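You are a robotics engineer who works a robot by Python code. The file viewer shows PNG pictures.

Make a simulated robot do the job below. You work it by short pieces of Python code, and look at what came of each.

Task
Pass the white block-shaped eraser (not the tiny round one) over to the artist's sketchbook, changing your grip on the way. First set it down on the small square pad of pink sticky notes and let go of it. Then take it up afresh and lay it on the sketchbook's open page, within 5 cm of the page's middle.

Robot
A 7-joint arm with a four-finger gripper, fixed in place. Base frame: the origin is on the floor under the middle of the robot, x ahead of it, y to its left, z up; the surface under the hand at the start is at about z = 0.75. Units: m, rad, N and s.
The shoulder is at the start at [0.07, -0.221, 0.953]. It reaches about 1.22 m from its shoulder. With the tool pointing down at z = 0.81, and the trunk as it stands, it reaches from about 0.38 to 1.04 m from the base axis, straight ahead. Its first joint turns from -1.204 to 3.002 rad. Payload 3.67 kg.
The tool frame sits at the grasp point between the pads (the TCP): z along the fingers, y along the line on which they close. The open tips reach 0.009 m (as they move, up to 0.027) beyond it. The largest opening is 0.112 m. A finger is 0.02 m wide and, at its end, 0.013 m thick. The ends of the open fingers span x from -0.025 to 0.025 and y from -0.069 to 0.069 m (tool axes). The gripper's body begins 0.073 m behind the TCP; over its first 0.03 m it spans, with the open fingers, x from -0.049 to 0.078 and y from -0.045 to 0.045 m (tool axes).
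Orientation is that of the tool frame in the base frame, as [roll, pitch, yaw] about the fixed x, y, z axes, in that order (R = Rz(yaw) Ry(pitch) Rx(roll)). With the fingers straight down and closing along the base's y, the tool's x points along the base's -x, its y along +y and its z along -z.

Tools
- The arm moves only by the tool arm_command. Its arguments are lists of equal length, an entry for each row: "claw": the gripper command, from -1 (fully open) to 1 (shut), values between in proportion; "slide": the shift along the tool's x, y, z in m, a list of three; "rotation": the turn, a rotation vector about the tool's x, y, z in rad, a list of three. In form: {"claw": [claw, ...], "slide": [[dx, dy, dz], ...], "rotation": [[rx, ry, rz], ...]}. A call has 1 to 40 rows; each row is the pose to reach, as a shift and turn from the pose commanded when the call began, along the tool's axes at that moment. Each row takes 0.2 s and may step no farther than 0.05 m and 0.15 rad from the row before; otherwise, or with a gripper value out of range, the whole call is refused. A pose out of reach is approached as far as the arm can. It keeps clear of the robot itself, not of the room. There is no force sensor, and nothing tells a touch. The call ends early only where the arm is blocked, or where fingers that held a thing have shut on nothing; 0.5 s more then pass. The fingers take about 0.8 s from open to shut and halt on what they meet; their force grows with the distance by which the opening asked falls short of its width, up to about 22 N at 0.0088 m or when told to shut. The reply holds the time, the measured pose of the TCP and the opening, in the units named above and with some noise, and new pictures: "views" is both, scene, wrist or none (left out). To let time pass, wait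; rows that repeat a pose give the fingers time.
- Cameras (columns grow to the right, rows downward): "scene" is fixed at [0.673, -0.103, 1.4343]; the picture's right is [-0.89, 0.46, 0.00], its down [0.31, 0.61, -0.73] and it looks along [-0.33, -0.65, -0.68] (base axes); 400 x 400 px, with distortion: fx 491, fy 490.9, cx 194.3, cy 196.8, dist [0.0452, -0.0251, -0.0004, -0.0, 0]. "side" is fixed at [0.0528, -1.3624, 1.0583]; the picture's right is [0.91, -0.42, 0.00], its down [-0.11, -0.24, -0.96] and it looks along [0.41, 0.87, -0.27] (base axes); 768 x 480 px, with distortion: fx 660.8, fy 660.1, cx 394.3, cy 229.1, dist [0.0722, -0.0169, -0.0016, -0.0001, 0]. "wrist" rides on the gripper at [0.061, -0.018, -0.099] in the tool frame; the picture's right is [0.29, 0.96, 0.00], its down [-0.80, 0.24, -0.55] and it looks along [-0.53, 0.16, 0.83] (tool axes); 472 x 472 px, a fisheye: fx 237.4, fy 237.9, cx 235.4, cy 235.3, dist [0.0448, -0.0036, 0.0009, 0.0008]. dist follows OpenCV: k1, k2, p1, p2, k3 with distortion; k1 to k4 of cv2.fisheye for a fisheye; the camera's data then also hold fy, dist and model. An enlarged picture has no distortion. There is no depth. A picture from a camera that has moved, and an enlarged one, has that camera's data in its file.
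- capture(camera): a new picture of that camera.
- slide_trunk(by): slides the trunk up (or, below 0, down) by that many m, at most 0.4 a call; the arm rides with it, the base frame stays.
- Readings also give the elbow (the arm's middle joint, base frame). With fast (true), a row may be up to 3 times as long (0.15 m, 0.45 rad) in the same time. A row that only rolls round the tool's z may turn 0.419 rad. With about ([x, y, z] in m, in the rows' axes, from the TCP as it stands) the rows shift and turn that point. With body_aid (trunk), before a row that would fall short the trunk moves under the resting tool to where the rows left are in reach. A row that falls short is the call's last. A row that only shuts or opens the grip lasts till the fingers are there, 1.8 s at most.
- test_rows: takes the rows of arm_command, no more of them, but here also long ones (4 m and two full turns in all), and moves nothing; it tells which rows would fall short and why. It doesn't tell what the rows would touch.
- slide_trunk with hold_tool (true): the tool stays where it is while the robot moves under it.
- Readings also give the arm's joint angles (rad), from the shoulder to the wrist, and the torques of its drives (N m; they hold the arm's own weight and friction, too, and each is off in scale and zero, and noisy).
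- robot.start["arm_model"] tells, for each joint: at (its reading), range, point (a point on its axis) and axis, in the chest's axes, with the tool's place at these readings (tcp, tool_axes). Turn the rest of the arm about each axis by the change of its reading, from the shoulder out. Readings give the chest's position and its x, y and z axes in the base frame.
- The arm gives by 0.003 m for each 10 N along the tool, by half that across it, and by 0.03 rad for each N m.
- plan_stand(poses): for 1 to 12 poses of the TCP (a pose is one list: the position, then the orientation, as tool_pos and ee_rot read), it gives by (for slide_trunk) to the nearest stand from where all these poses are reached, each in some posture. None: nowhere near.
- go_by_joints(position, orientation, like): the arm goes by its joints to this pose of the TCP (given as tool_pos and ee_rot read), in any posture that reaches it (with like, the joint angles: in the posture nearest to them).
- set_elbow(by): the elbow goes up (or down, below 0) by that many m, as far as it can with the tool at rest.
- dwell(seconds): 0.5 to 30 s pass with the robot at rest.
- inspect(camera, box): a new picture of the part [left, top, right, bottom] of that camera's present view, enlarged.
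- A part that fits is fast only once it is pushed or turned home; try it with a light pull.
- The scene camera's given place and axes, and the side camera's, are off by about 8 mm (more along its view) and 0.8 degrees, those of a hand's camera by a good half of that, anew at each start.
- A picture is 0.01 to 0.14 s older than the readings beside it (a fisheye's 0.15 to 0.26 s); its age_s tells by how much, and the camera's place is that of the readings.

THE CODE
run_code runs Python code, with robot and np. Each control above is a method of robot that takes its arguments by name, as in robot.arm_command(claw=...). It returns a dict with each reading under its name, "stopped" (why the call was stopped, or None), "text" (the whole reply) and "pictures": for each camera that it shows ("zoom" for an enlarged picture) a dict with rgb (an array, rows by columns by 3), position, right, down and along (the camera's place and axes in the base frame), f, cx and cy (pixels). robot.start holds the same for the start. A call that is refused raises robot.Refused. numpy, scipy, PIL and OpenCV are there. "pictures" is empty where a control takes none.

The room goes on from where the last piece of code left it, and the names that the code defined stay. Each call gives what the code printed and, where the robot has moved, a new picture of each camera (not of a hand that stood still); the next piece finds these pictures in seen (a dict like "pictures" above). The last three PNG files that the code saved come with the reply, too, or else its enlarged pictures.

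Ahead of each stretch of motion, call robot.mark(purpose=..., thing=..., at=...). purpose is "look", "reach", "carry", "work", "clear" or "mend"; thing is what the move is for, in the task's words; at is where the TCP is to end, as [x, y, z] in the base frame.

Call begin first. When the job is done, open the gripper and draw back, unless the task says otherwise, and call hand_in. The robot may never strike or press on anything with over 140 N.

Request:
begin()

```text
The code runs in /workdir/runs/start0.
time_s: 0.0
tool_pos: [0.6336, -0.6122, 1.016]
ee_rot: [-3.141, 0.0, -3.141]
gripper_width: 0.112
joint angles: [2.857, 0.316, -0.475, 1.623, -0.152, -1.122, -0.482]
joint torques: [28.65, -24.31, 0.21, -15.19, -0.12, 0.16, 0.3]
elbow: [0.2382, -0.3982, 1.4119]
trunk travel left (down, up): [-0.401, 0.439]
chest position: [0.0005, -0.0007, 0.9522]
chest axes: [[1.0, 0.0002, -0.0002], [-0.0002, 1.0, 0.0005], [0.0002, -0.0005, 1.0]]
at 0 s; pictures: scene, wrist, side
```

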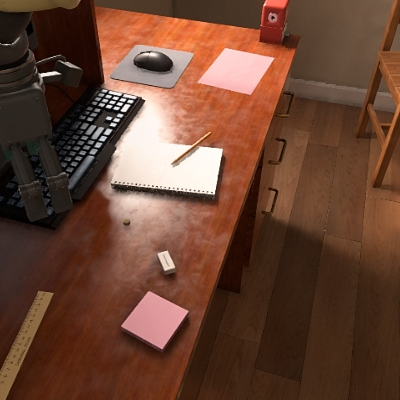

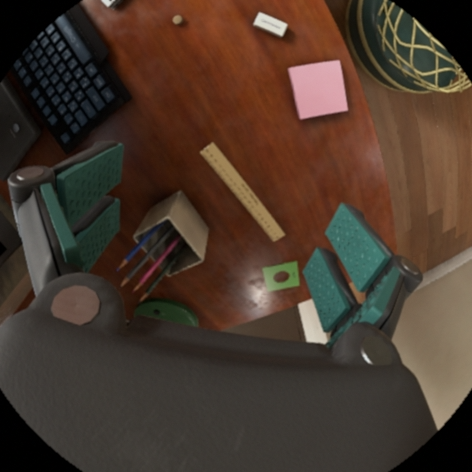

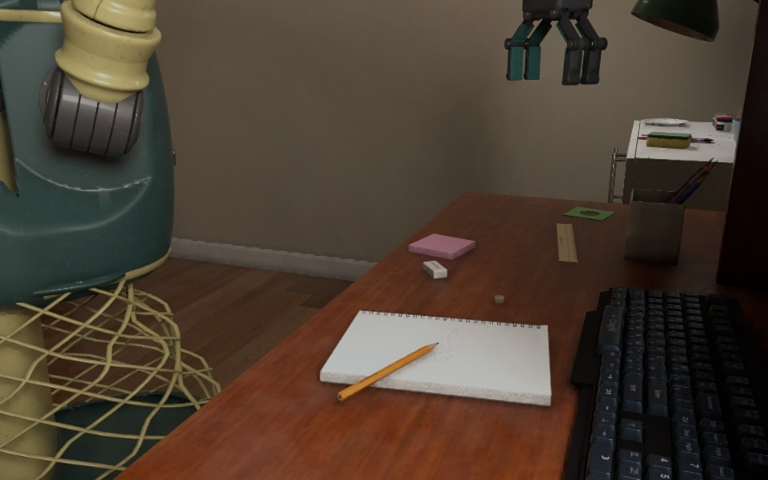

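```python
print(robot.start.keys())
print(robot.start['text'])
for k,v in robot.start['pictures'].items():
    print(k,{a:b for a,b in v.items() if a!='rgb'})
print(robot.start['arm_model'])
z1=robot.inspect(camera='scene',box=[110,230,210,360])
z2=robot.inspect(camera='side',box=[395,215,515,315])
z3=robot.inspect(camera='wrist',box=[230,0,370,130])
for z in (z1,z2,z3):
    print({a:(b if a!='rgb' else b.shape) for a,b in z['pictures']['zoom'].items()})
```

```text
dict_keys(['stopped', 'text', 'time_s', 'tool_pos', 'ee_rot', 'gripper_width', 'joint angles', 'joint torques', 'elbow', 'trunk travel left (down, up)', 'chest position', 'chest axes', 'pictures', 'arm_model'])
time_s: 0.0
tool_pos: [0.6336, -0.6122, 1.016]
ee_rot: [-3.141, 0.0, -3.141]
gripper_width: 0.112
joint angles: [2.857, 0.316, -0.475, 1.623, -0.152, -1.122, -0.482]
joint torques: [28.65, -24.31, 0.21, -15.19, -0.12, 0.16, 0.3]
elbow: [0.2382, -0.3982, 1.4119]
trunk travel left (down, up): [-0.401, 0.439]
chest position: [0.0005, -0.0007, 0.9522]
chest axes: [[1.0, 0.0002, -0.0002], [-0.0002, 1.0, 0.0005], [0.0002, -0.0005, 1.0]]
scene {'position': array([ 0.673 , -0.103 ,  1.4343]), 'right': array([-0.89 ,  0.456,  0.   ]), 'down': array([ 0.3116,  0.6082, -0.7301]), 'along': array([-0.3329, -0.6498, -0.6833]), 'f': 491.0, 'cx': 194.3, 'cy': 196.8, 'fy': 490.9, 'dist': array([ 0.0452, -0.0251, -0.0004, -0.    ,  0.    ]), 'model': 'radial', 'age_s': 0.048}
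wrist {'position': array([ 0.5737, -0.6299,  1.1143]), 'right': array([-2.883e-01,  9.575e-01, -8.000e-04]), 'down': array([0.7975, 0.2405, 0.5533]), 'along': array([ 0.53  ,  0.159 , -0.8329]), 'f': 237.4, 'cx': 235.4, 'cy': 235.3, 'fy': 237.9, 'dist': array([ 0.0448, -0.0036,  0.0009,  0.0008]), 'model': 'fisheye', 'age_s': 0.156}
side {'position': array([ 0.0528, -1.3624,  1.0583]), 'right': array([ 0.9068, -0.4216,  0.    ]), 'down': array([-0.1118, -0.2404, -0.9642]), 'along': array([ 0.4066,  0.8743, -0.2652]), 'f': 660.8, 'cx': 394.3, 'cy': 229.1, 'fy': 660.1, 'dist': array([ 0.0722, -0.0169, -0.0016, -0.0001,  0.    ]), 'model': 'radial', 'age_s': 0.039}
{'at': [2.85623, 0.31538, -0.4749, 1.62385, -0.15132, -1.12155, -0.48223], 'range': [[-1.15192, 2.96706], [-0.40143, 2.56563], [-2.56563, 2.56563], [0.03491, 2.51327], [-2.86234, 2.86234], [-2.00713, 2.00713], [-3.00197, 3.00197]], 'point': [[0.0699, -0.1357, 0.0002], [0.0699, -0.221, 0.0002], [0.1116, -0.2693, 0.1426], [0.2387, -0.3979, 0.4606], [0.3726, -0.4742, 0.4265], [0.6331, -0.6106, 0.2849], [0.6332, -0.6106, 0.2299]], 'axis': [[0.0, -1.0, 0.0005], [0.9596, -0.0002, -0.2813], [0.2674, -0.3096, 0.9125], [0.5163, 0.8456, 0.1356], [0.7982, -0.4178, -0.4339], [-0.4636, -0.886, 0.0003], [0.0003, -0.0005, -1.0]], 'slides': [False, False, False, False, False, False, False], 'tcp': [0.6332, -0.6107, 0.0634], 'tool_axes': [[-1.0, -0.0001, -0.0003], [-0.0001, 1.0, -0.0005], [0.0003, -0.0005, -1.0]]}
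{'position': array([ 0.673 , -0.103 ,  1.4343]), 'right': array([-0.89 ,  0.456,  0.   ]), 'down': array([ 0.3116,  0.6082, -0.7301]), 'along': array([-0.3329, -0.6498, -0.6833]), 'f': 1518.6, 'cx': 305.8, 'cy': -102.8, 'age_s': 0.048, 'rgb': (400, 400, 3)}
{'position': array([ 0.0528, -1.3624,  1.0583]), 'right': array([ 0.9068, -0.4216,  0.    ]), 'down': array([-0.1118, -0.2404, -0.9642]), 'along': array([ 0.4066,  0.8743, -0.2652]), 'f': 3170.2, 'cx': 93.5, 'cy': 67.5, 'age_s': 0.039, 'rgb': (480, 768, 3)}
{'position': array([ 0.5737, -0.6299,  1.1143]), 'right': array([-2.883e-01,  9.575e-01, -8.000e-04]), 'down': array([0.7975, 0.2405, 0.5533]), 'along': array([ 0.53  ,  0.159 , -0.8329]), 'f': 402.0, 'cx': 52.9, 'cy': 660.5, 'age_s': 0.156, 'rgb': (472, 472, 3)}
at 0 s; pictures: 002_zoom.png, 003_zoom.png, 004_zoom.png
```

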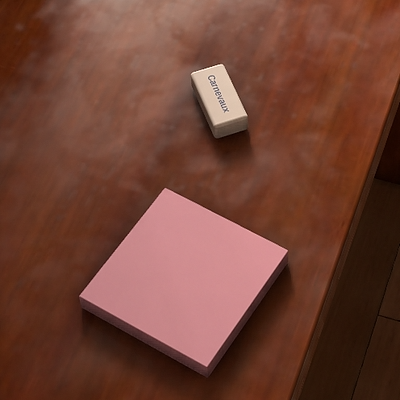

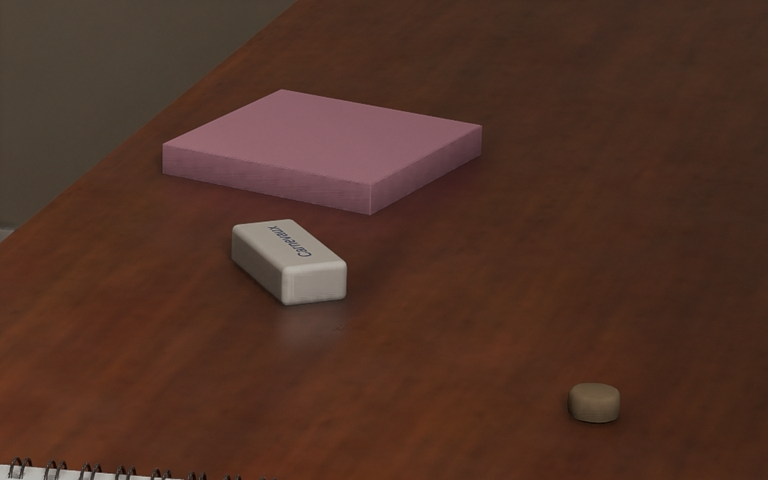

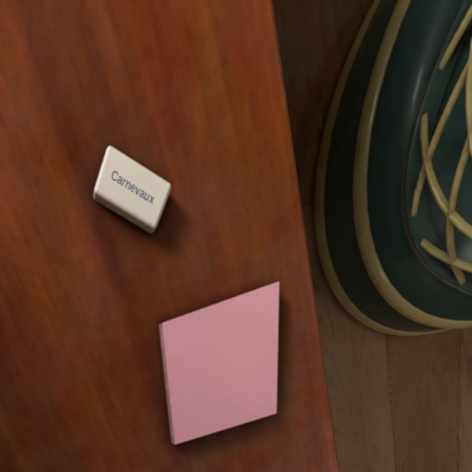

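```python
import cv2
from PIL import Image
from scipy.spatial.transform import Rotation as Rot
def ray(c,u,v):
    K=np.array([[c['f'],0,c['cx']],[0,c.get('fy',c['f']),c['cy']],[0,0,1.]])
    p=np.array([[[u,v]]],float)
    if c.get('model')=='fisheye': n=cv2.fisheye.undistortPoints(p,K,np.array(c['dist'],float))[0,0]
    elif c.get('model')=='radial': n=cv2.undistortPoints(p,K,np.array(c['dist'],float))[0,0]
    else: n=np.array([(u-c['cx'])/c['f'],(v-c['cy'])/c['f']])
    d=n[0]*np.array(c['right'])+n[1]*np.array(c['down'])+np.array(c['along'])
    return np.array(c['position'],float),d/np.linalg.norm(d)
def onz(c,u,v,z):
    o,d=ray(c,u,v); return o+d*(z-o[2])/d[2]
def tri(obs):
    A=np.zeros((3,3));b=np.zeros(3);rs=[ray(*o) for o in obs]
    for o,d in rs:
        M=np.eye(3)-np.outer(d,d);A+=M;b+=M@o
    p=np.linalg.solve(A,b)
    return p.round(4),[round(float(np.linalg.norm(np.cross(p-o,d))),4) for o,d in rs]
Z1,Z2,Z3=[z['pictures']['zoom'] for z in (z1,z2,z3)]
# pad top corners
pad={'A':[(Z1,165,188),(Z2,372,184),(Z3,162,322)],
'B':[(Z1,288,250),(Z2,163,143),(Z3,280,281)],
'C':[(Z1,207,366),(Z2,281,90),(Z3,277,413)],
'D':[(Z1,79,296),(Z2,482,125),(Z3,175,444)]}
for k,o in pad.items(): print(k,tri(o),[onz(*x,0.76).round(4) for x in o])
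er={'a':[(Z1,191,73),(Z2,346,261),(Z3,108,145)],
'b':[(Z1,222,63),(Z2,283,267),(Z3,94,190)],
'c':[(Z1,247,115),(Z2,232,226),(Z3,154,222)],
'd':[(Z1,214,126),(Z2,292,219),(Z3,172,183)]}
for k,o in er.items(): print(k,tri(o[:2]),[onz(*x,0.762).round(4) for x in o])
z4=robot.inspect(camera='scene',box=[100,100,240,220])
z5=robot.inspect(camera='side',box=[305,280,565,430])
Z4,Z5=[z['pictures']['zoom'] for z in (z4,z5)]
```

```text
A (array([ 0.5162, -0.5701,  0.7689]), [0.0028, 0.0024, 0.0025]) [array([ 0.5168, -0.5745,  0.76  ]), array([ 0.5312, -0.5404,  0.76  ]), array([ 0.5138, -0.5709,  0.76  ])]
B (array([ 0.476 , -0.5065,  0.7688]), [0.0026, 0.0024, 0.0029]) [array([ 0.4753, -0.5092,  0.76  ]), array([ 0.4915, -0.4728,  0.76  ]), array([ 0.4729, -0.5063,  0.76  ])]
C (array([ 0.5395, -0.466 ,  0.7679]), [0.003, 0.0026, 0.0034]) [array([ 0.5403, -0.4679,  0.76  ]), array([ 0.5566, -0.4329,  0.76  ]), array([ 0.537 , -0.4655,  0.76  ])]
D (array([ 0.5797, -0.5295,  0.7684]), [0.0035, 0.0025, 0.0032]) [array([ 0.582 , -0.5331,  0.76  ]), array([ 0.597 , -0.4989,  0.76  ]), array([ 0.5778, -0.5296,  0.76  ])]
a (array([ 0.4729, -0.6317,  0.7715]), [0.0023, 0.0023]) [array([ 0.472 , -0.6405,  0.762 ]), array([ 0.4844, -0.6071,  0.762 ]), array([ 0.4522, -0.634 ,  0.762 ])]
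b (array([ 0.454 , -0.6301,  0.7719]), [0.0024, 0.0024]) [array([ 0.4529, -0.6392,  0.762 ]), array([ 0.4654, -0.6041,  0.762 ]), array([ 0.4707, -0.6358,  0.762 ])]
c (array([ 0.458 , -0.5903,  0.7713]), [0.0018, 0.0018]) [array([ 0.4565, -0.598 ,  0.762 ]), array([ 0.4694, -0.5646,  0.762 ]), array([ 0.4726, -0.5962,  0.762 ])]
d (array([ 0.4772, -0.5915,  0.7712]), [0.002, 0.002]) [array([ 0.4763, -0.5994,  0.762 ]), array([ 0.4888, -0.5662,  0.762 ]), array([ 0.4549, -0.5928,  0.762 ])]
at 0 s; pictures: 005_zoom.png, 006_zoom.png
```

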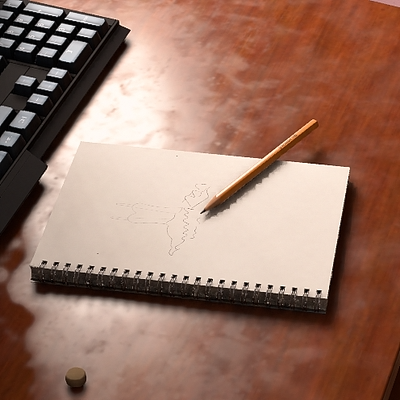

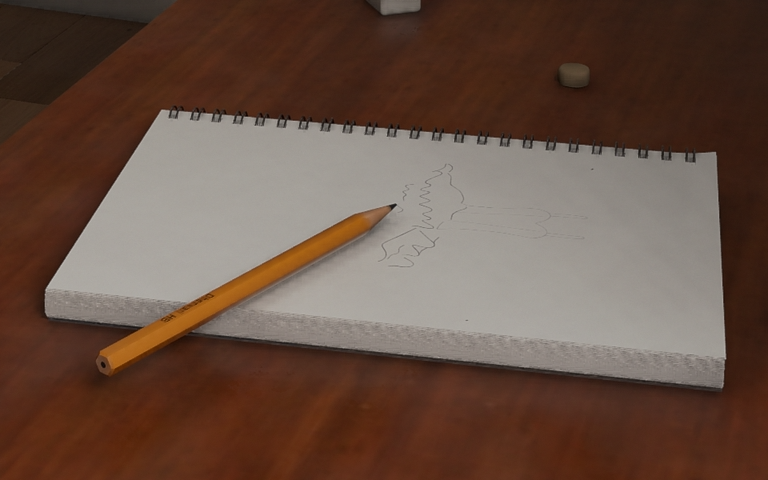

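```python
book={'1':[(Z4,30,265),(Z5,716,153)],'2':[(Z4,327,298),(Z5,162,110)],'3':[(Z4,350,167),(Z5,45,289)],'4':[(Z4,80,142),(Z5,726,358)],
'tip':[(Z4,201,213),(Z5,396,205)],'end':[(Z4,316,122),(Z5,103,364)],'round':[(Z4,76,373),(Z5,574,68)]}
for k,o in book.items(): print(k,tri(o))
z6=robot.inspect(camera='scene',box=[0,130,100,230])
z7=robot.inspect(camera='side',box=[480,0,640,100])
z8=robot.inspect(camera='wrist',box=[240,0,300,50])
Z6,Z7,Z8=[z['pictures']['zoom'] for z in (z6,z7,z8)]
```

```text
1 (array([ 0.4798, -0.8412,  0.7738]), [0.005, 0.005])
2 (array([ 0.3106, -0.7196,  0.7728]), [0.0014, 0.0014])
3 (array([ 0.2235, -0.8403,  0.774 ]), [0.0018, 0.0018])
4 (array([ 0.3935, -0.9606,  0.7734]), [0.0063, 0.0063])
tip (array([ 0.3492, -0.8377,  0.7766]), [0.0035, 0.0035])
end (array([ 0.2214, -0.898 ,  0.7787]), [0.0022, 0.0022])
round (array([ 0.4887, -0.7348,  0.7669]), [0.0036, 0.0036])
at 0 s; pictures: 007_zoom.png, 008_zoom.png, 009_zoom.png
```

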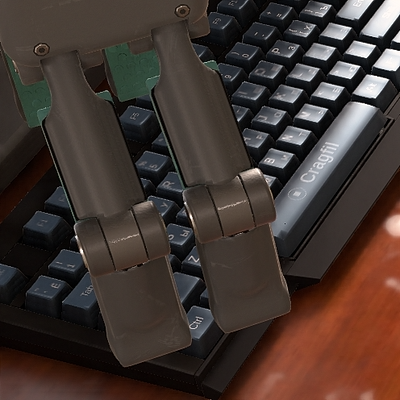

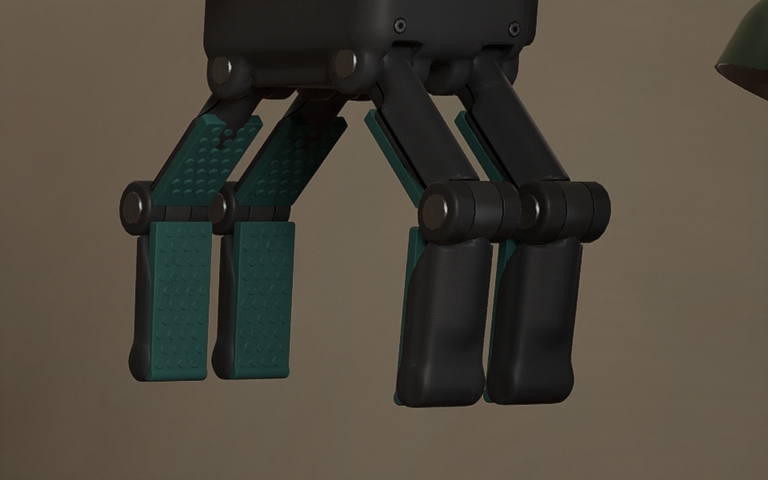

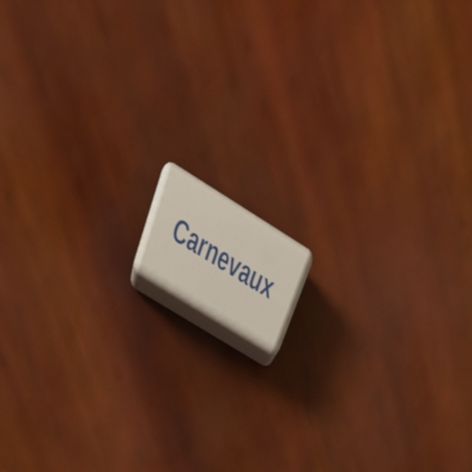

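```python
from scipy.optimize import least_squares
def Rof(r): return Rot.from_euler('xyz',r['ee_rot']).as_matrix()
def tag(c,name,r):
    c['name']=name; c['Rt']=Rof(r); c['tcp']=np.array(r['tool_pos']); return c
S=robot.start
for c,n in ((Z1,'scene'),(Z2,'side'),(Z3,'wrist'),(Z4,'scene'),(Z5,'side'),(Z6,'scene'),(Z7,'side'),(Z8,'wrist')): tag(c,n,S)
def corr(c,par):
    t,r=par[c['name']][:3],par[c['name']][3:]
    if c['name']=='wrist': t=c['Rt']@t; r=c['Rt']@r
    A=np.array([c['right'],c['down'],c['along']]).T
    return np.array(c['position'])+t,Rot.from_rotvec(r).as_matrix()@A
def proj(c,P,par):
    o,A=corr(c,par); q=A.T@(np.array(P)-o)
    return np.array([c['cx']+c['f']*q[0]/q[2],c['cy']+c['f']*q[1]/q[2]])
par0={n:np.zeros(6) for n in ('scene','side','wrist')}
T=np.array(S['tool_pos'])
for y in (0.056,-0.056,0.069):
  for x in (-0.025,-0.005,0.005,0.025):
    print(x,y,proj(Z7,T+[x,y,-0.009],par0).round(1),proj(Z6,T+[x,y,-0.009],par0).round(1))
def save(c,name,box=None,s=3):
    im=Image.fromarray(c['rgb'])
    if box: im=im.crop(box)
    im.resize((im.width*s,im.height*s),Image.BICUBIC).save(name)
save(Z2,'a.png',(150,70,500,320),3)
save(Z1,'b.png',(60,40,310,390),3)
save(Z3,'c.png',(70,120,300,460),3)
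```

```text
-0.025 0.056 [147.4 397.8] [291.9 319.9]
-0.005 0.056 [203.5 396.2] [228.2 340.9]
0.005 0.056 [231.2 395.5] [195.9 351.5]
0.025 0.056 [285.8 394. ] [130.1 373.2]
-0.025 -0.056 [389.8 418.6] [195.9 117.3]
-0.005 -0.056 [450.  416.7] [138.2 134. ]
0.005 -0.056 [479.7 415.7] [108.9 142.5]
0.025 -0.056 [538.2 413.9] [ 49.5 159.7]
-0.025 0.069 [122.5 395.6] [304.5 346.6]
-0.005 0.069 [178.1 394.1] [240.1 368.2]
0.005 0.069 [205.6 393.4] [207.4 379.1]
0.025 0.069 [259.8 391.9] [140.8 401.5]
at 0 s; pictures: a.png, b.png, c.png
```

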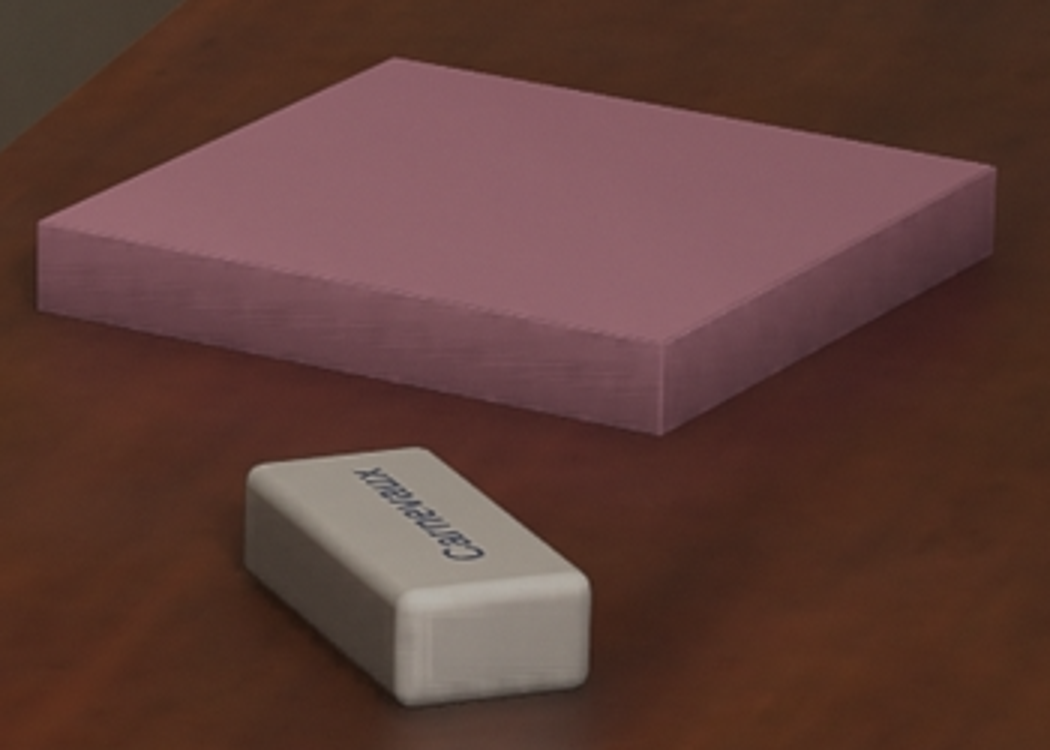

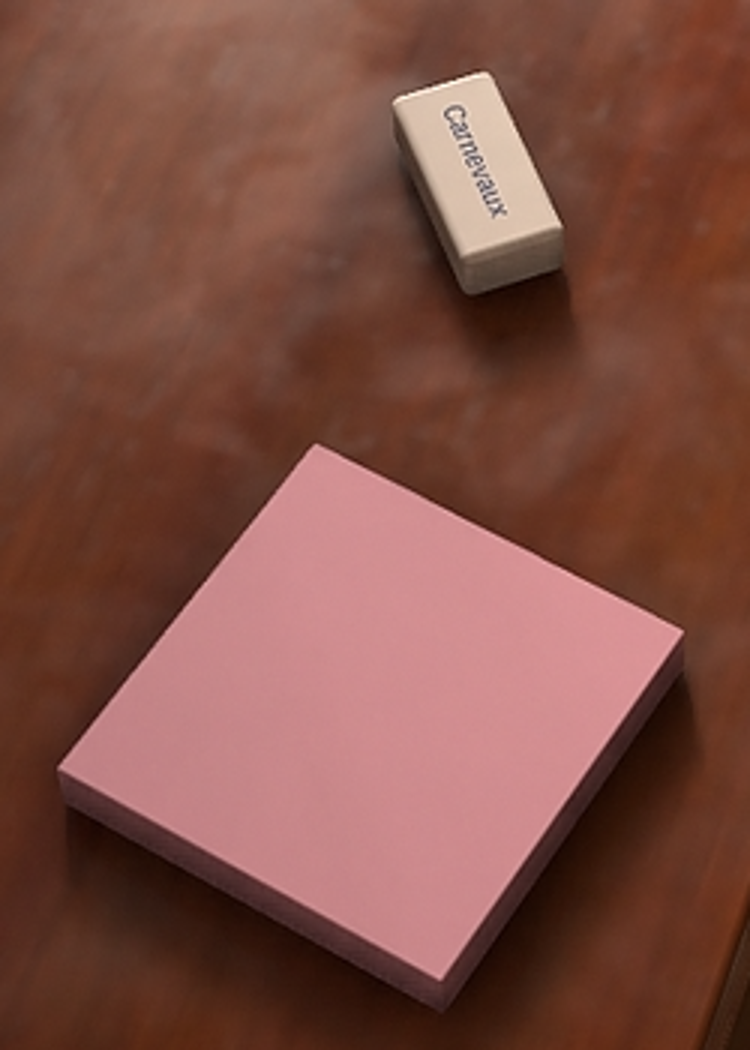

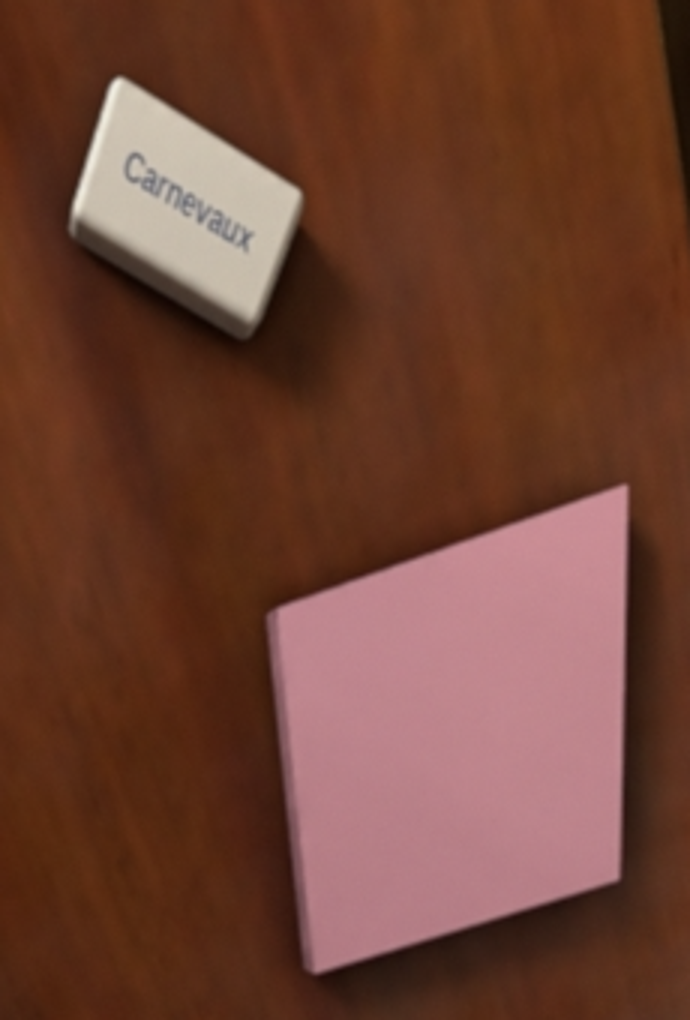

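```python
a=lambda u,v:(Z2,150+u/3-.33,70+v/3-.33)
b=lambda u,v:(Z1,60+u/3-.33,40+v/3-.33)
c_=lambda u,v:(Z3,70+u/3-.33,120+v/3-.33)
OBS=[]
def add(obj,s,*os,sig=1.0):
    for o in os: OBS.append((obj,np.array(s,float),o,sig))
# pad: local x from B->C (yaw ~32deg), y from A->B
add('pad',(-1,-1,1),a(662,341),b(316,443),c_(277,610))
add('pad',(-1,1,1),a(39,224),b(685,632),c_(628,484))
add('pad',(1,1,1),a(395,57),b(443,980),c_(620,880))
add('pad',(1,-1,1),a(996,167),b(57,769),c_(314,975))
add('pad',(-1,-1,0),a(660,435));add('pad',(-1,1,0),a(38,310));add('pad',(1,-1,0),a(993,254));add('pad',(1,1,0),b(443,1012),sig=1.5)
# eraser: local x along +y base (yaw 84deg), local y toward -x base
add('er',(-1,1,1),a(399,597),b(490,69),c_(117,72),sig=2)
add('er',(-1,-1,1),a(592,574),b(390,98),c_(76,212),sig=2)
add('er',(1,1,1),a(246,466),b(564,227),c_(306,190),sig=2)
add('er',(1,-1,1),a(424,445),b(462,259),c_(256,320),sig=2)
add('er',(-1,1,0),a(398,709),sig=2);add('er',(-1,-1,0),a(590,686),sig=2);add('er',(1,1,0),a(245,571),sig=2)
# book: local x from 2->1
add('book',(1,1,1),*book['1'],sig=2);add('book',(-1,1,1),*book['2'],sig=2);add('book',(-1,-1,1),*book['3'],sig=2);add('book',(1,-1,1),*book['4'],sig=2)
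for x,uv in zip((-0.025,-0.005,0.005,0.025),((150,381),(207,379),(234,379),(289,377))):
    add('fix',T+[x,0.056,-0.009],(Z7,*uv),sig=4)
add('fix',T+[-0.025,-0.056,-0.009],(Z7,394,404),sig=4)
add('fix',T+[-0.015,0.066,-0.008],(Z6,257,324),sig=7)
add('fix',T+[0.015,0.066,-0.008],(Z6,157,357),sig=7)
init={'pad':[0.528,-0.518,0.565,0.076,0.076,0.01],'er':[0.465,-0.611,1.47,0.04,0.02,0.011],'book':[0.352,-0.84,-0.62,0.21,0.148,0.013]}
def corner(p,s,z0):
    c,sn=np.cos(p[2]),np.sin(p[2]);x,y=s[0]*p[3]/2,s[1]*p[4]/2
    return np.array([p[0]+c*x-sn*y,p[1]+sn*x+c*y,z0+s[2]*p[5]])
def BA():
    names=list(init)
    def unpack(v):
        par={n:v[6*i:6*i+6] for i,n in enumerate(('scene','side','wrist'))}
        return par,v[18],{n:v[19+6*i:25+6*i] for i,n in enumerate(names)}
    def res(v):
        par,z0,ob=unpack(v);r=[]
        for n,k in (('scene',1),('side',1),('wrist',.55)):
            r+=list(par[n][:3]/(0.006*k))+list(par[n][3:]/(0.009*k))
        for obj,s,(c,u,w),sig in OBS:
            P=s if obj=='fix' else corner(ob[obj],s,z0)
            r+=list((proj(c,P,par)-[u,w])/sig)
        return np.array(r)
    v0=np.r_[np.zeros(18),0.755,np.concatenate([init[n] for n in names])]
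    f=least_squares(res,v0,x_scale=0.01)
    sd=np.sqrt(np.diag(np.linalg.inv(f.jac.T@f.jac)))
    par,z0,ob=unpack(f.x);_,sz,so=unpack(sd)
    print('rms',np.sqrt(np.mean(f.fun**2)).round(2),'max',np.abs(f.fun).max().round(2),'z0',z0.round(4),sz.round(4))
    for n in par: print(n,par[n].round(4))
    for n in ob: print(n,ob[n].round(4),so[n].round(4))
    return par,z0,ob
np.set_printoptions(suppress=True)
par,z0,ob=BA()
```

```text
rms 0.47 max 1.67 z0 0.7518 0.0015
scene [ 0.001  -0.0057 -0.0096  0.0083  0.0028 -0.0054]
side [ 0.0012 -0.0086  0.0003 -0.0061 -0.0003  0.0071]
wrist [-0.0016  0.0055  0.     -0.0033 -0.0011  0.006 ]
pad [ 0.5286 -0.5118  0.5618  0.0756  0.0754  0.0098] [0.0013 0.0018 0.0044 0.0005 0.0005 0.0003]
er [ 0.4653 -0.6069  1.474   0.0405  0.0193  0.0114] [0.0014 0.0019 0.0103 0.0007 0.0004 0.0004]
book [ 0.3523 -0.8357 -0.6265  0.2095  0.1485  0.012 ] [0.0021 0.0026 0.005  0.0013 0.0015 0.0008]
at 0 s; pictures: none, as the robot has not moved
```

```python
def Rdown(yaw): return Rot.from_euler('xyz',[np.pi,0,yaw]).as_matrix()
cmd={'p':np.array(S['tool_pos']),'yaw':np.pi,'claw':-1.0}
def claw_of(w): return float(np.clip(1-2*w/0.112,-1,1))
def rows(ps,yaws,claws):
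    R0=Rdown(cmd['yaw'])
    return dict(claw=[float(c) for c in claws],slide=[(R0.T@(np.array(p)-cmd['p'])).tolist() for p in ps],
                rotation=[[0,0,float(-(y-cmd['yaw']))] for y in yaws])
def ease(n):
    t=np.arange(1,n+1)/n; return t*t*(3-2*t)
def bez(ctrl,s):
    from math import comb
    n=len(ctrl)-1
    return [sum(comb(n,i)*t**i*(1-t)**(n-i)*np.array(c,float) for i,c in enumerate(ctrl)) for t in s]
def run(ps,yaws,claws):
    r=robot.arm_command(**rows(ps,yaws,claws))
    cmd.update(p=np.array(ps[-1],float),yaw=float(yaws[-1]),claw=float(claws[-1]))
    print(r['text']);print('stopped',r['stopped'],'cmd',cmd)
    return r
e=ob['er'];yawE=e[2]+np.pi
pre=np.array([e[0],e[1],0.825])
print(robot.plan_stand(poses=[[e[0],e[1],0.78,np.pi,0,yawE-2*np.pi],[0.5286,-0.5118,0.79,np.pi,0,1.05-np.pi],[0.378,-0.815,0.79,np.pi,0,0.7-np.pi]])['text'])
s=ease(12)
ps=bez([cmd['p'],pre+[0,0,0.11],pre],s);yaws=cmd['yaw']+(yawE-cmd['yaw'])*(0.3*s+0.7*np.arange(1,13)/12);cl=-1+(claw_of(0.048)+1)*s
t=robot.test_rows(**rows(ps,yaws,cl));print(t['text'])
print(np.diff(np.r_[cmd['yaw'],yaws]).max(),np.linalg.norm(np.diff([cmd['p']]+ps,axis=0),axis=1).max())
```

```text
by: 0.0
every row is in reach
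0.14074193779028477 0.03415637283292188
at 0 s; pictures: scene, wrist, side
```

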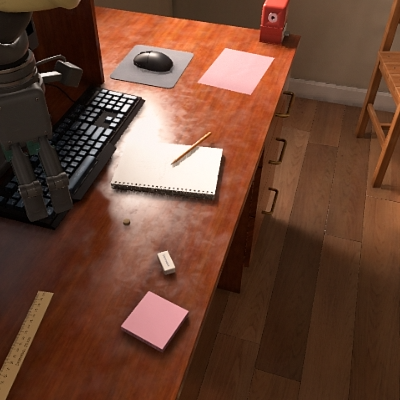

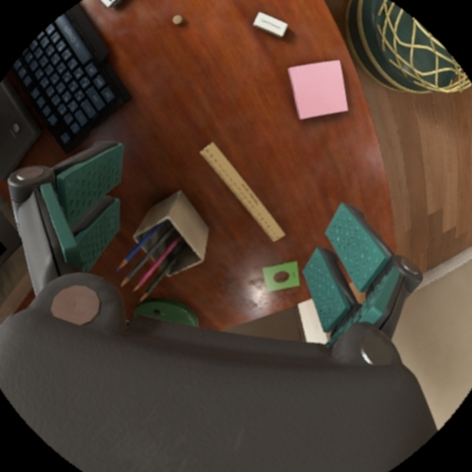

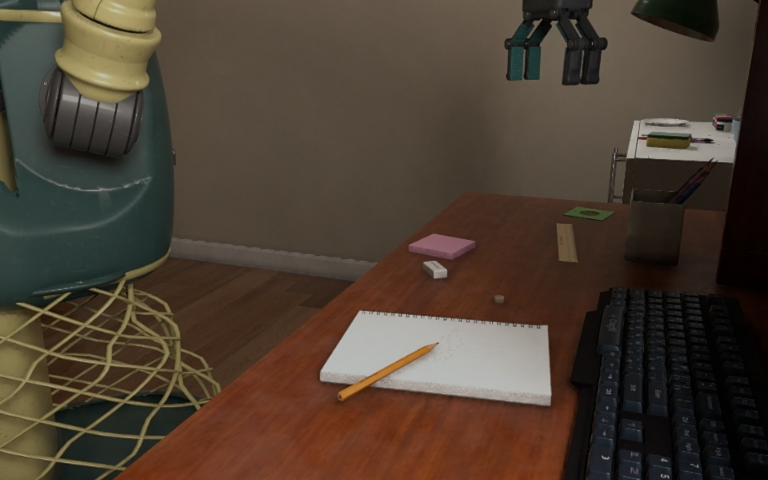

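```python
robot.mark(purpose='reach',thing='white block-shaped eraser',at=[float(e[0]),float(e[1]),0.781])
r1=run(ps,yaws,cl)
def zoom(cam,box):
    z=robot.inspect(camera=cam,box=box); return tag(z['pictures']['zoom'],cam,z if 'tool_pos' in z else last)
last=r1
Y1=zoom('side',[370,190,498,290]);Y2=zoom('wrist',[150,110,330,290]);Y3=zoom('scene',[125,190,215,280])
```

```text
time_s: 2.8
tool_pos: [0.4653, -0.6056, 0.8233]
ee_rot: [3.14, 0.002, -1.667]
gripper_width: 0.0493
joint angles: [2.896, 0.351, -0.688, 2.107, -0.176, -0.634, -2.086]
joint torques: [21.92, -25.24, 0.2, -9.96, -0.05, 0.15, 0.37]
elbow: [0.2131, -0.4224, 1.4096]
joints allow a turn about the tool's z of: [6.283, -1.047]
trunk travel left (down, up): [-0.401, 0.439]
chest position: [0.0005, -0.0006, 0.9523]
chest axes: [[1.0, -0.0001, -0.0003], [0.0001, 1.0, 0.0004], [0.0003, -0.0004, 1.0]]
stopped None cmd {'p': array([ 0.46526135, -0.60686897,  0.825     ]), 'yaw': 4.61554458390259, 'claw': 0.1428571428571428}
at 3 s; pictures: scene, wrist, side, 014_zoom.png, 015_zoom.png, 016_zoom.png
```

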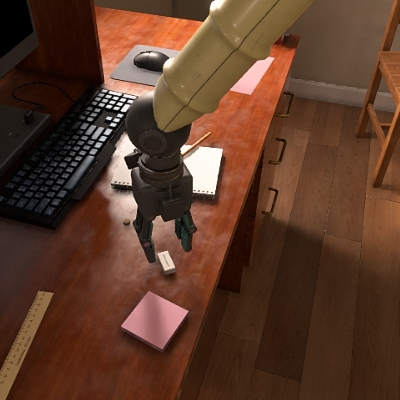

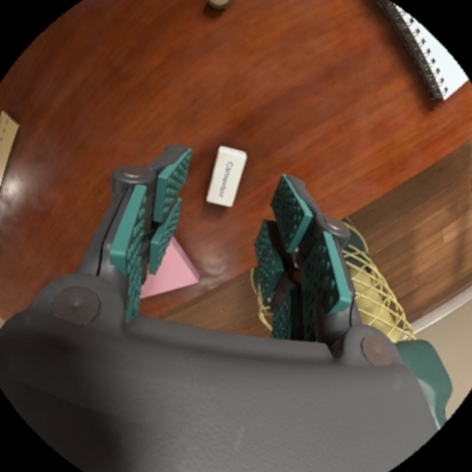

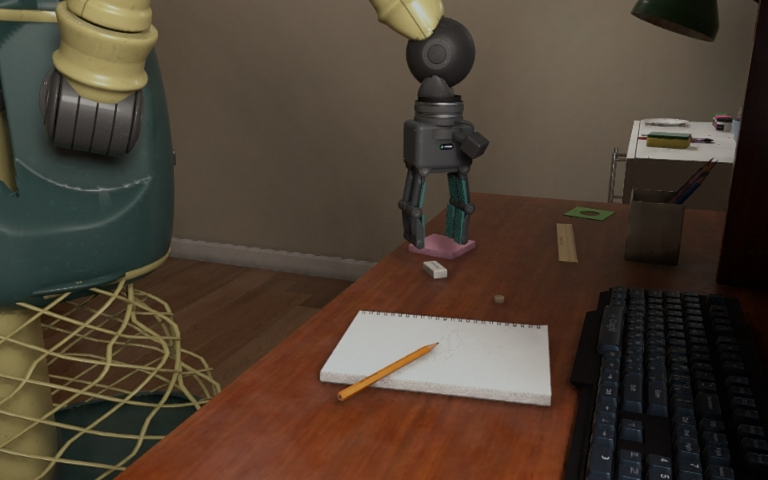

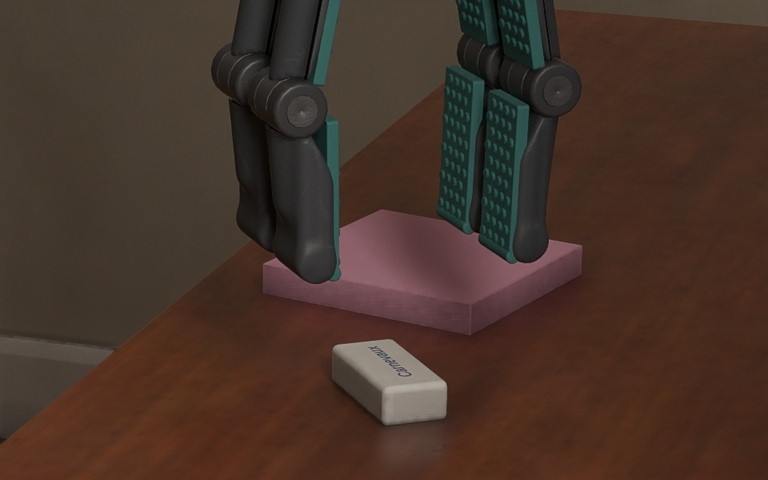

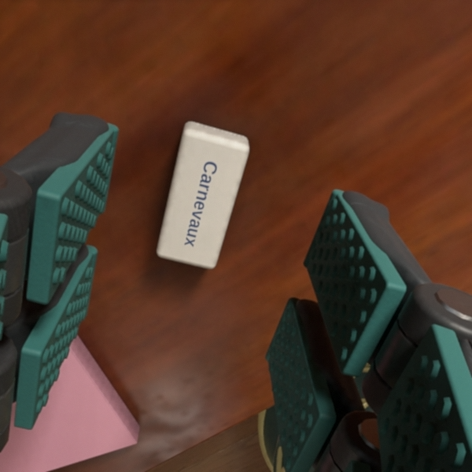

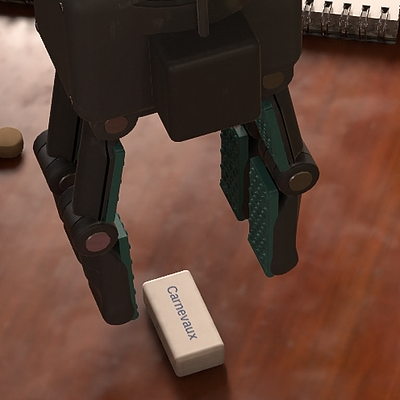

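```python
T1=np.array(r1['tool_pos']);R1=Rof(r1)
print(Y2['tcp'],Y2['position'],Y1['tcp'])
for y in (0.0247,-0.0247):
  for x in (0.025,0.005,-0.005,-0.025):
    P=T1+R1@[x,y,0.026]
    print(x,y,[proj(c,P,par).round(0) for c in (Y1,Y2,Y3)])
for s_ in ((-1,1,1),(-1,-1,1),(1,1,1),(1,-1,1)):
    print(s_,proj(Y2,corner(ob['er'],s_,z0),par).round(0))
print(proj(Y2,corner(ob['pad'],(-1,1,1),z0),par))
save(Y1,'a.png',(220,170,600,440),3);save(Y2,'b.png',(60,90,400,370),3)
```

```text
[ 0.4653 -0.6056  0.8233] [ 0.4772 -0.6687  0.9219] [ 0.4653 -0.6056  0.8233]
0.025 0.0247 [array([340., 281.]), array([329., 194.]), array([220., 194.])]
0.005 0.0247 [array([314., 261.]), array([299., 267.]), array([238., 231.])]
-0.005 0.0247 [array([301., 251.]), array([285., 300.]), array([247., 249.])]
-0.025 0.0247 [array([277., 232.]), array([261., 358.]), array([266., 287.])]
0.025 -0.0247 [array([504., 265.]), array([122., 132.]), array([ 98., 230.])]
0.005 -0.0247 [array([475., 245.]), array([106., 215.]), array([115., 267.])]
-0.005 -0.0247 [array([461., 236.]), array([100., 252.]), array([123., 287.])]
-0.025 -0.0247 [array([434., 217.]), array([ 88., 317.]), array([140., 326.])]
(-1, 1, 1) [256. 149.]
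(-1, -1, 1) [190. 129.]
(1, 1, 1) [216. 271.]
(1, -1, 1) [158. 256.]
[132.95838225 444.91424426]
at 3 s; pictures: a.png, b.png
```

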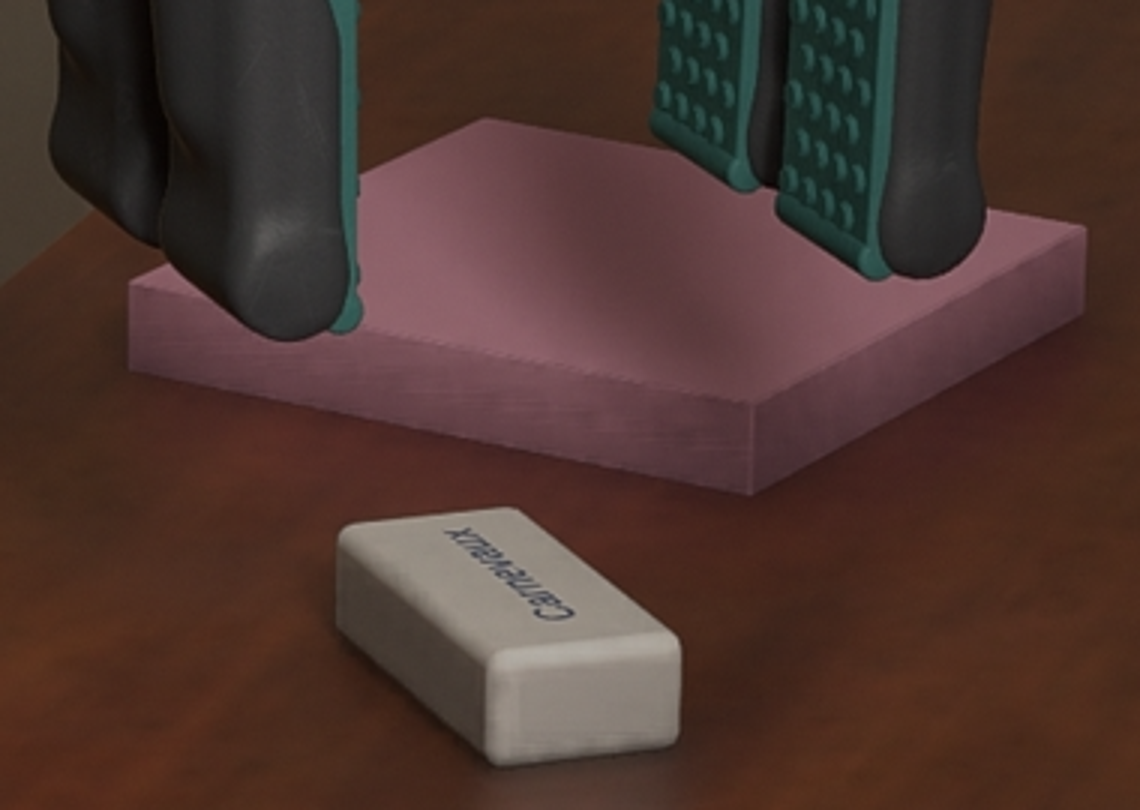

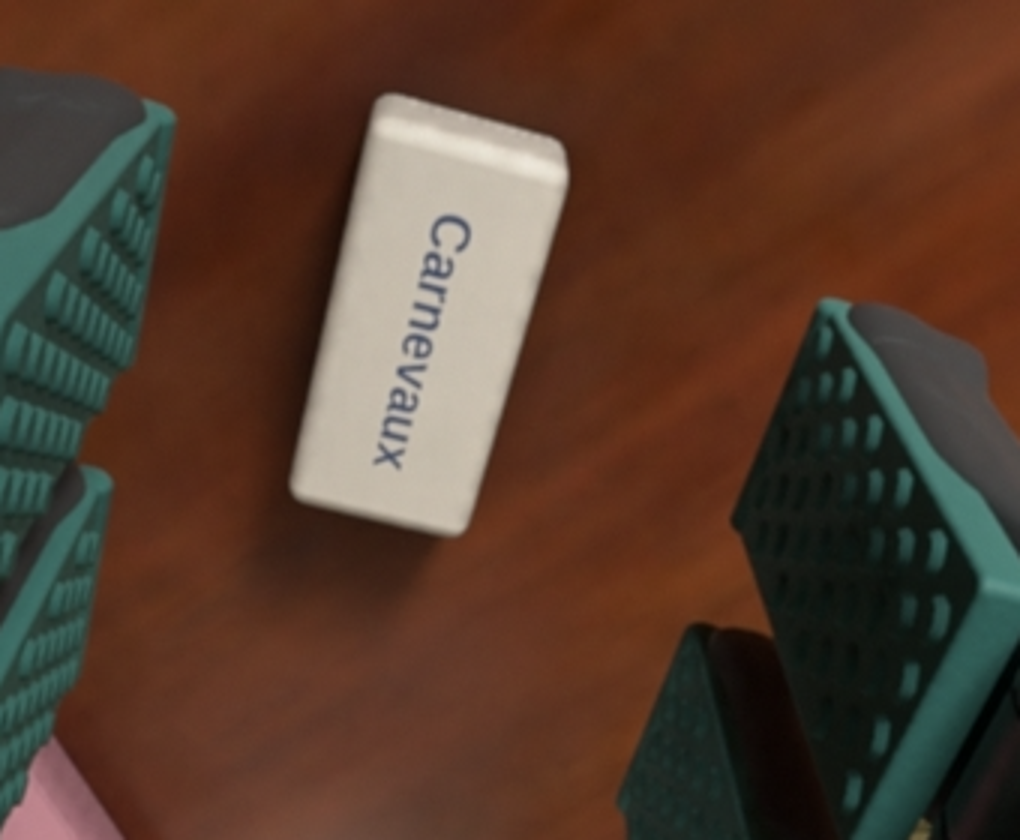

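```python
a=lambda u,v:(Y1,220+u/3-.33,170+v/3-.33)
b=lambda u,v:(Y2,60+u/3-.33,90+v/3-.33)
add('er',(-1,1,1),b(573,175),sig=2);add('er',(-1,-1,1),b(372,120),sig=2);add('er',(1,1,1),b(464,541),sig=2);add('er',(1,-1,1),b(288,499),sig=2)
add('pad',(-1,1,1),(Y2,137,443),sig=3)
h=0.0257
F=lambda x,y:T1+R1@[x,y,0.0258]
add('fix',F(0.025,h),a(355,333),b(822,298),sig=3)
add('fix',F(0.025,-h),a(866,281),b(176,106),sig=3)
add('fix',F(0.005,-h),a(779,220),b(134,364),sig=3)
add('fix',F(-0.005,-h),a(735,193),b(113,473),sig=3)
add('fix',F(-0.025,-h),a(652,136),(Y3,138,320),sig=3)
add('fix',F(0.005,h),b(730,522),(Y3,240,221),sig=4)
add('fix',F(-0.005,h),b(690,624),sig=3)
add('fix',F(-0.025,h),(Y3,268,278),sig=4)
par,z0,ob=BA()
```

```text
rms 0.49 max 1.79 z0 0.7508 0.0005
scene [ 0.0007 -0.0033 -0.007   0.0098 -0.0004 -0.0058]
side [ 0.0001 -0.0091  0.0008 -0.0067 -0.0004  0.0065]
wrist [-0.0024  0.0052 -0.0005 -0.0073 -0.002   0.0089]
pad [ 0.5297 -0.5099  0.5611  0.076   0.0757  0.0099] [0.0004 0.0006 0.0038 0.0004 0.0003 0.0002]
er [ 0.4661 -0.6052  1.4794  0.0406  0.0195  0.0114] [0.0003 0.0004 0.0083 0.0005 0.0003 0.0004]
book [ 0.3529 -0.8341 -0.6273  0.2105  0.1488  0.0118] [0.001  0.0012 0.0045 0.0009 0.0013 0.0008]
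at 3 s; pictures: none, as the robot has not moved
```

```python
off=T1-cmd['p'];e=ob['er']
g=np.array([e[0],e[1],0.780])-off
s=ease(5)
ps=bez([cmd['p'],g],s)+[g,g];yaws=list(cmd['yaw']+(e[2]+np.pi-cmd['yaw'])*s);yaws+=[yaws[-1]]*2
CG=claw_of(0.013)
last=r2=run(ps,yaws,[cmd['claw']]*6+[CG])
X1=zoom('side',[370,215,498,295]);X2=zoom('wrist',[150,110,330,290])
```

```text
time_s: 4.8
tool_pos: [0.4671, -0.6072, 0.7809]
ee_rot: [-3.139, 0.001, -1.659]
gripper_width: 0.0204
joint angles: [2.84, 0.396, -0.675, 2.121, -0.195, -0.545, -2.075]
joint torques: [22.66, -25.4, -0.43, -9.95, -0.18, 0.09, 0.24]
elbow: [0.2373, -0.4421, 1.3949]
joints allow a turn about the tool's z of: [6.283, -1.222]
trunk travel left (down, up): [-0.401, 0.439]
chest position: [0.0004, -0.0007, 0.9524]
chest axes: [[1.0, 0.0, -0.0001], [0.0, 1.0, 0.0006], [0.0001, -0.0006, 1.0]]
stopped None cmd {'p': array([ 0.46608768, -0.60641905,  0.7817    ]), 'yaw': 4.620946413407431, 'claw': 0.7678571428571429}
at 5 s; pictures: scene, wrist, side, 019_zoom.png, 020_zoom.png
```

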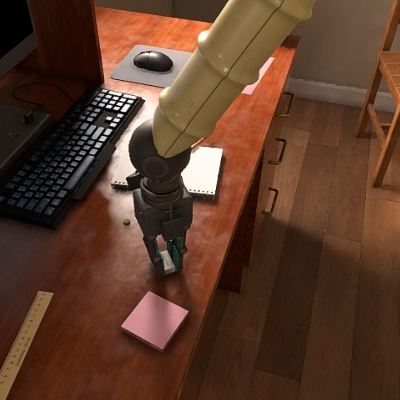

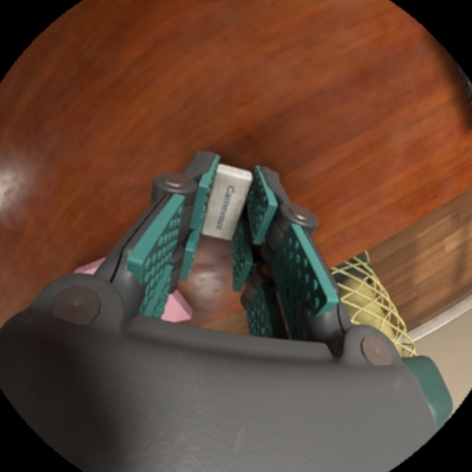

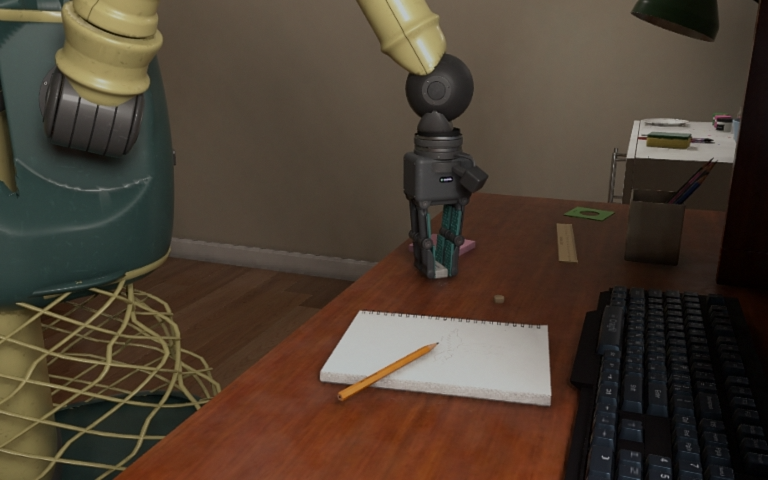

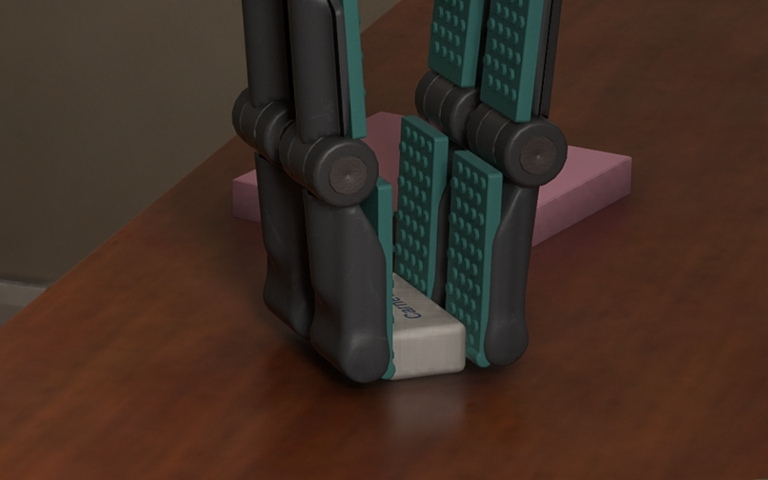

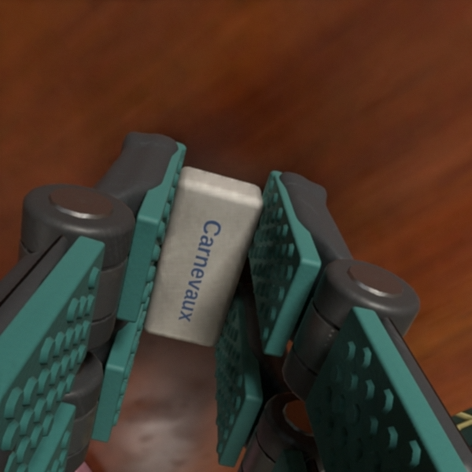

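```python
p=ob['pad']
tp=np.array([p[0],p[1],cmd['p'][2]+p[5]+0.0005])
robot.mark(purpose='carry',thing='white block-shaped eraser to the pad of pink sticky notes',at=tp.tolist())
s=ease(11)
ps=bez([cmd['p'],cmd['p']+[0,0,0.04],cmd['p']+[0,0,0.06],tp+[0,0,0.05],tp+[0,0,0.03],tp],s)
sy=s*s*(3-2*s)
yaws=cmd['yaw']+(1.05+np.pi-cmd['yaw'])*sy
last=r3=run(ps,yaws,[CG]*len(ps))
X1=zoom('side',[380,195,508,275]);X2=zoom('wrist',[150,110,330,290])
```

```text
time_s: 7.5
tool_pos: [0.5303, -0.5105, 0.792]
ee_rot: [3.141, 0.002, -2.094]
gripper_width: 0.0204
joint angles: [2.724, 0.195, -0.539, 2.138, 0.11, -0.553, -1.71]
joint torques: [28.38, -15.94, -2.49, -10.26, -0.01, 0.0, 0.33]
elbow: [0.3018, -0.342, 1.4014]
joints allow a turn about the tool's z of: [3.665, -2.094]
trunk travel left (down, up): [-0.401, 0.439]
chest position: [0.0005, -0.0007, 0.9523]
chest axes: [[1.0, 0.0001, -0.0003], [-0.0001, 1.0, 0.0006], [0.0003, -0.0006, 1.0]]
stopped None cmd {'p': array([ 0.52965276, -0.50988625,  0.79205374]), 'yaw': 4.191592653589793, 'claw': 0.7678571428571429}
at 7 s; pictures: scene, wrist, side, 023_zoom.png, 024_zoom.png
```

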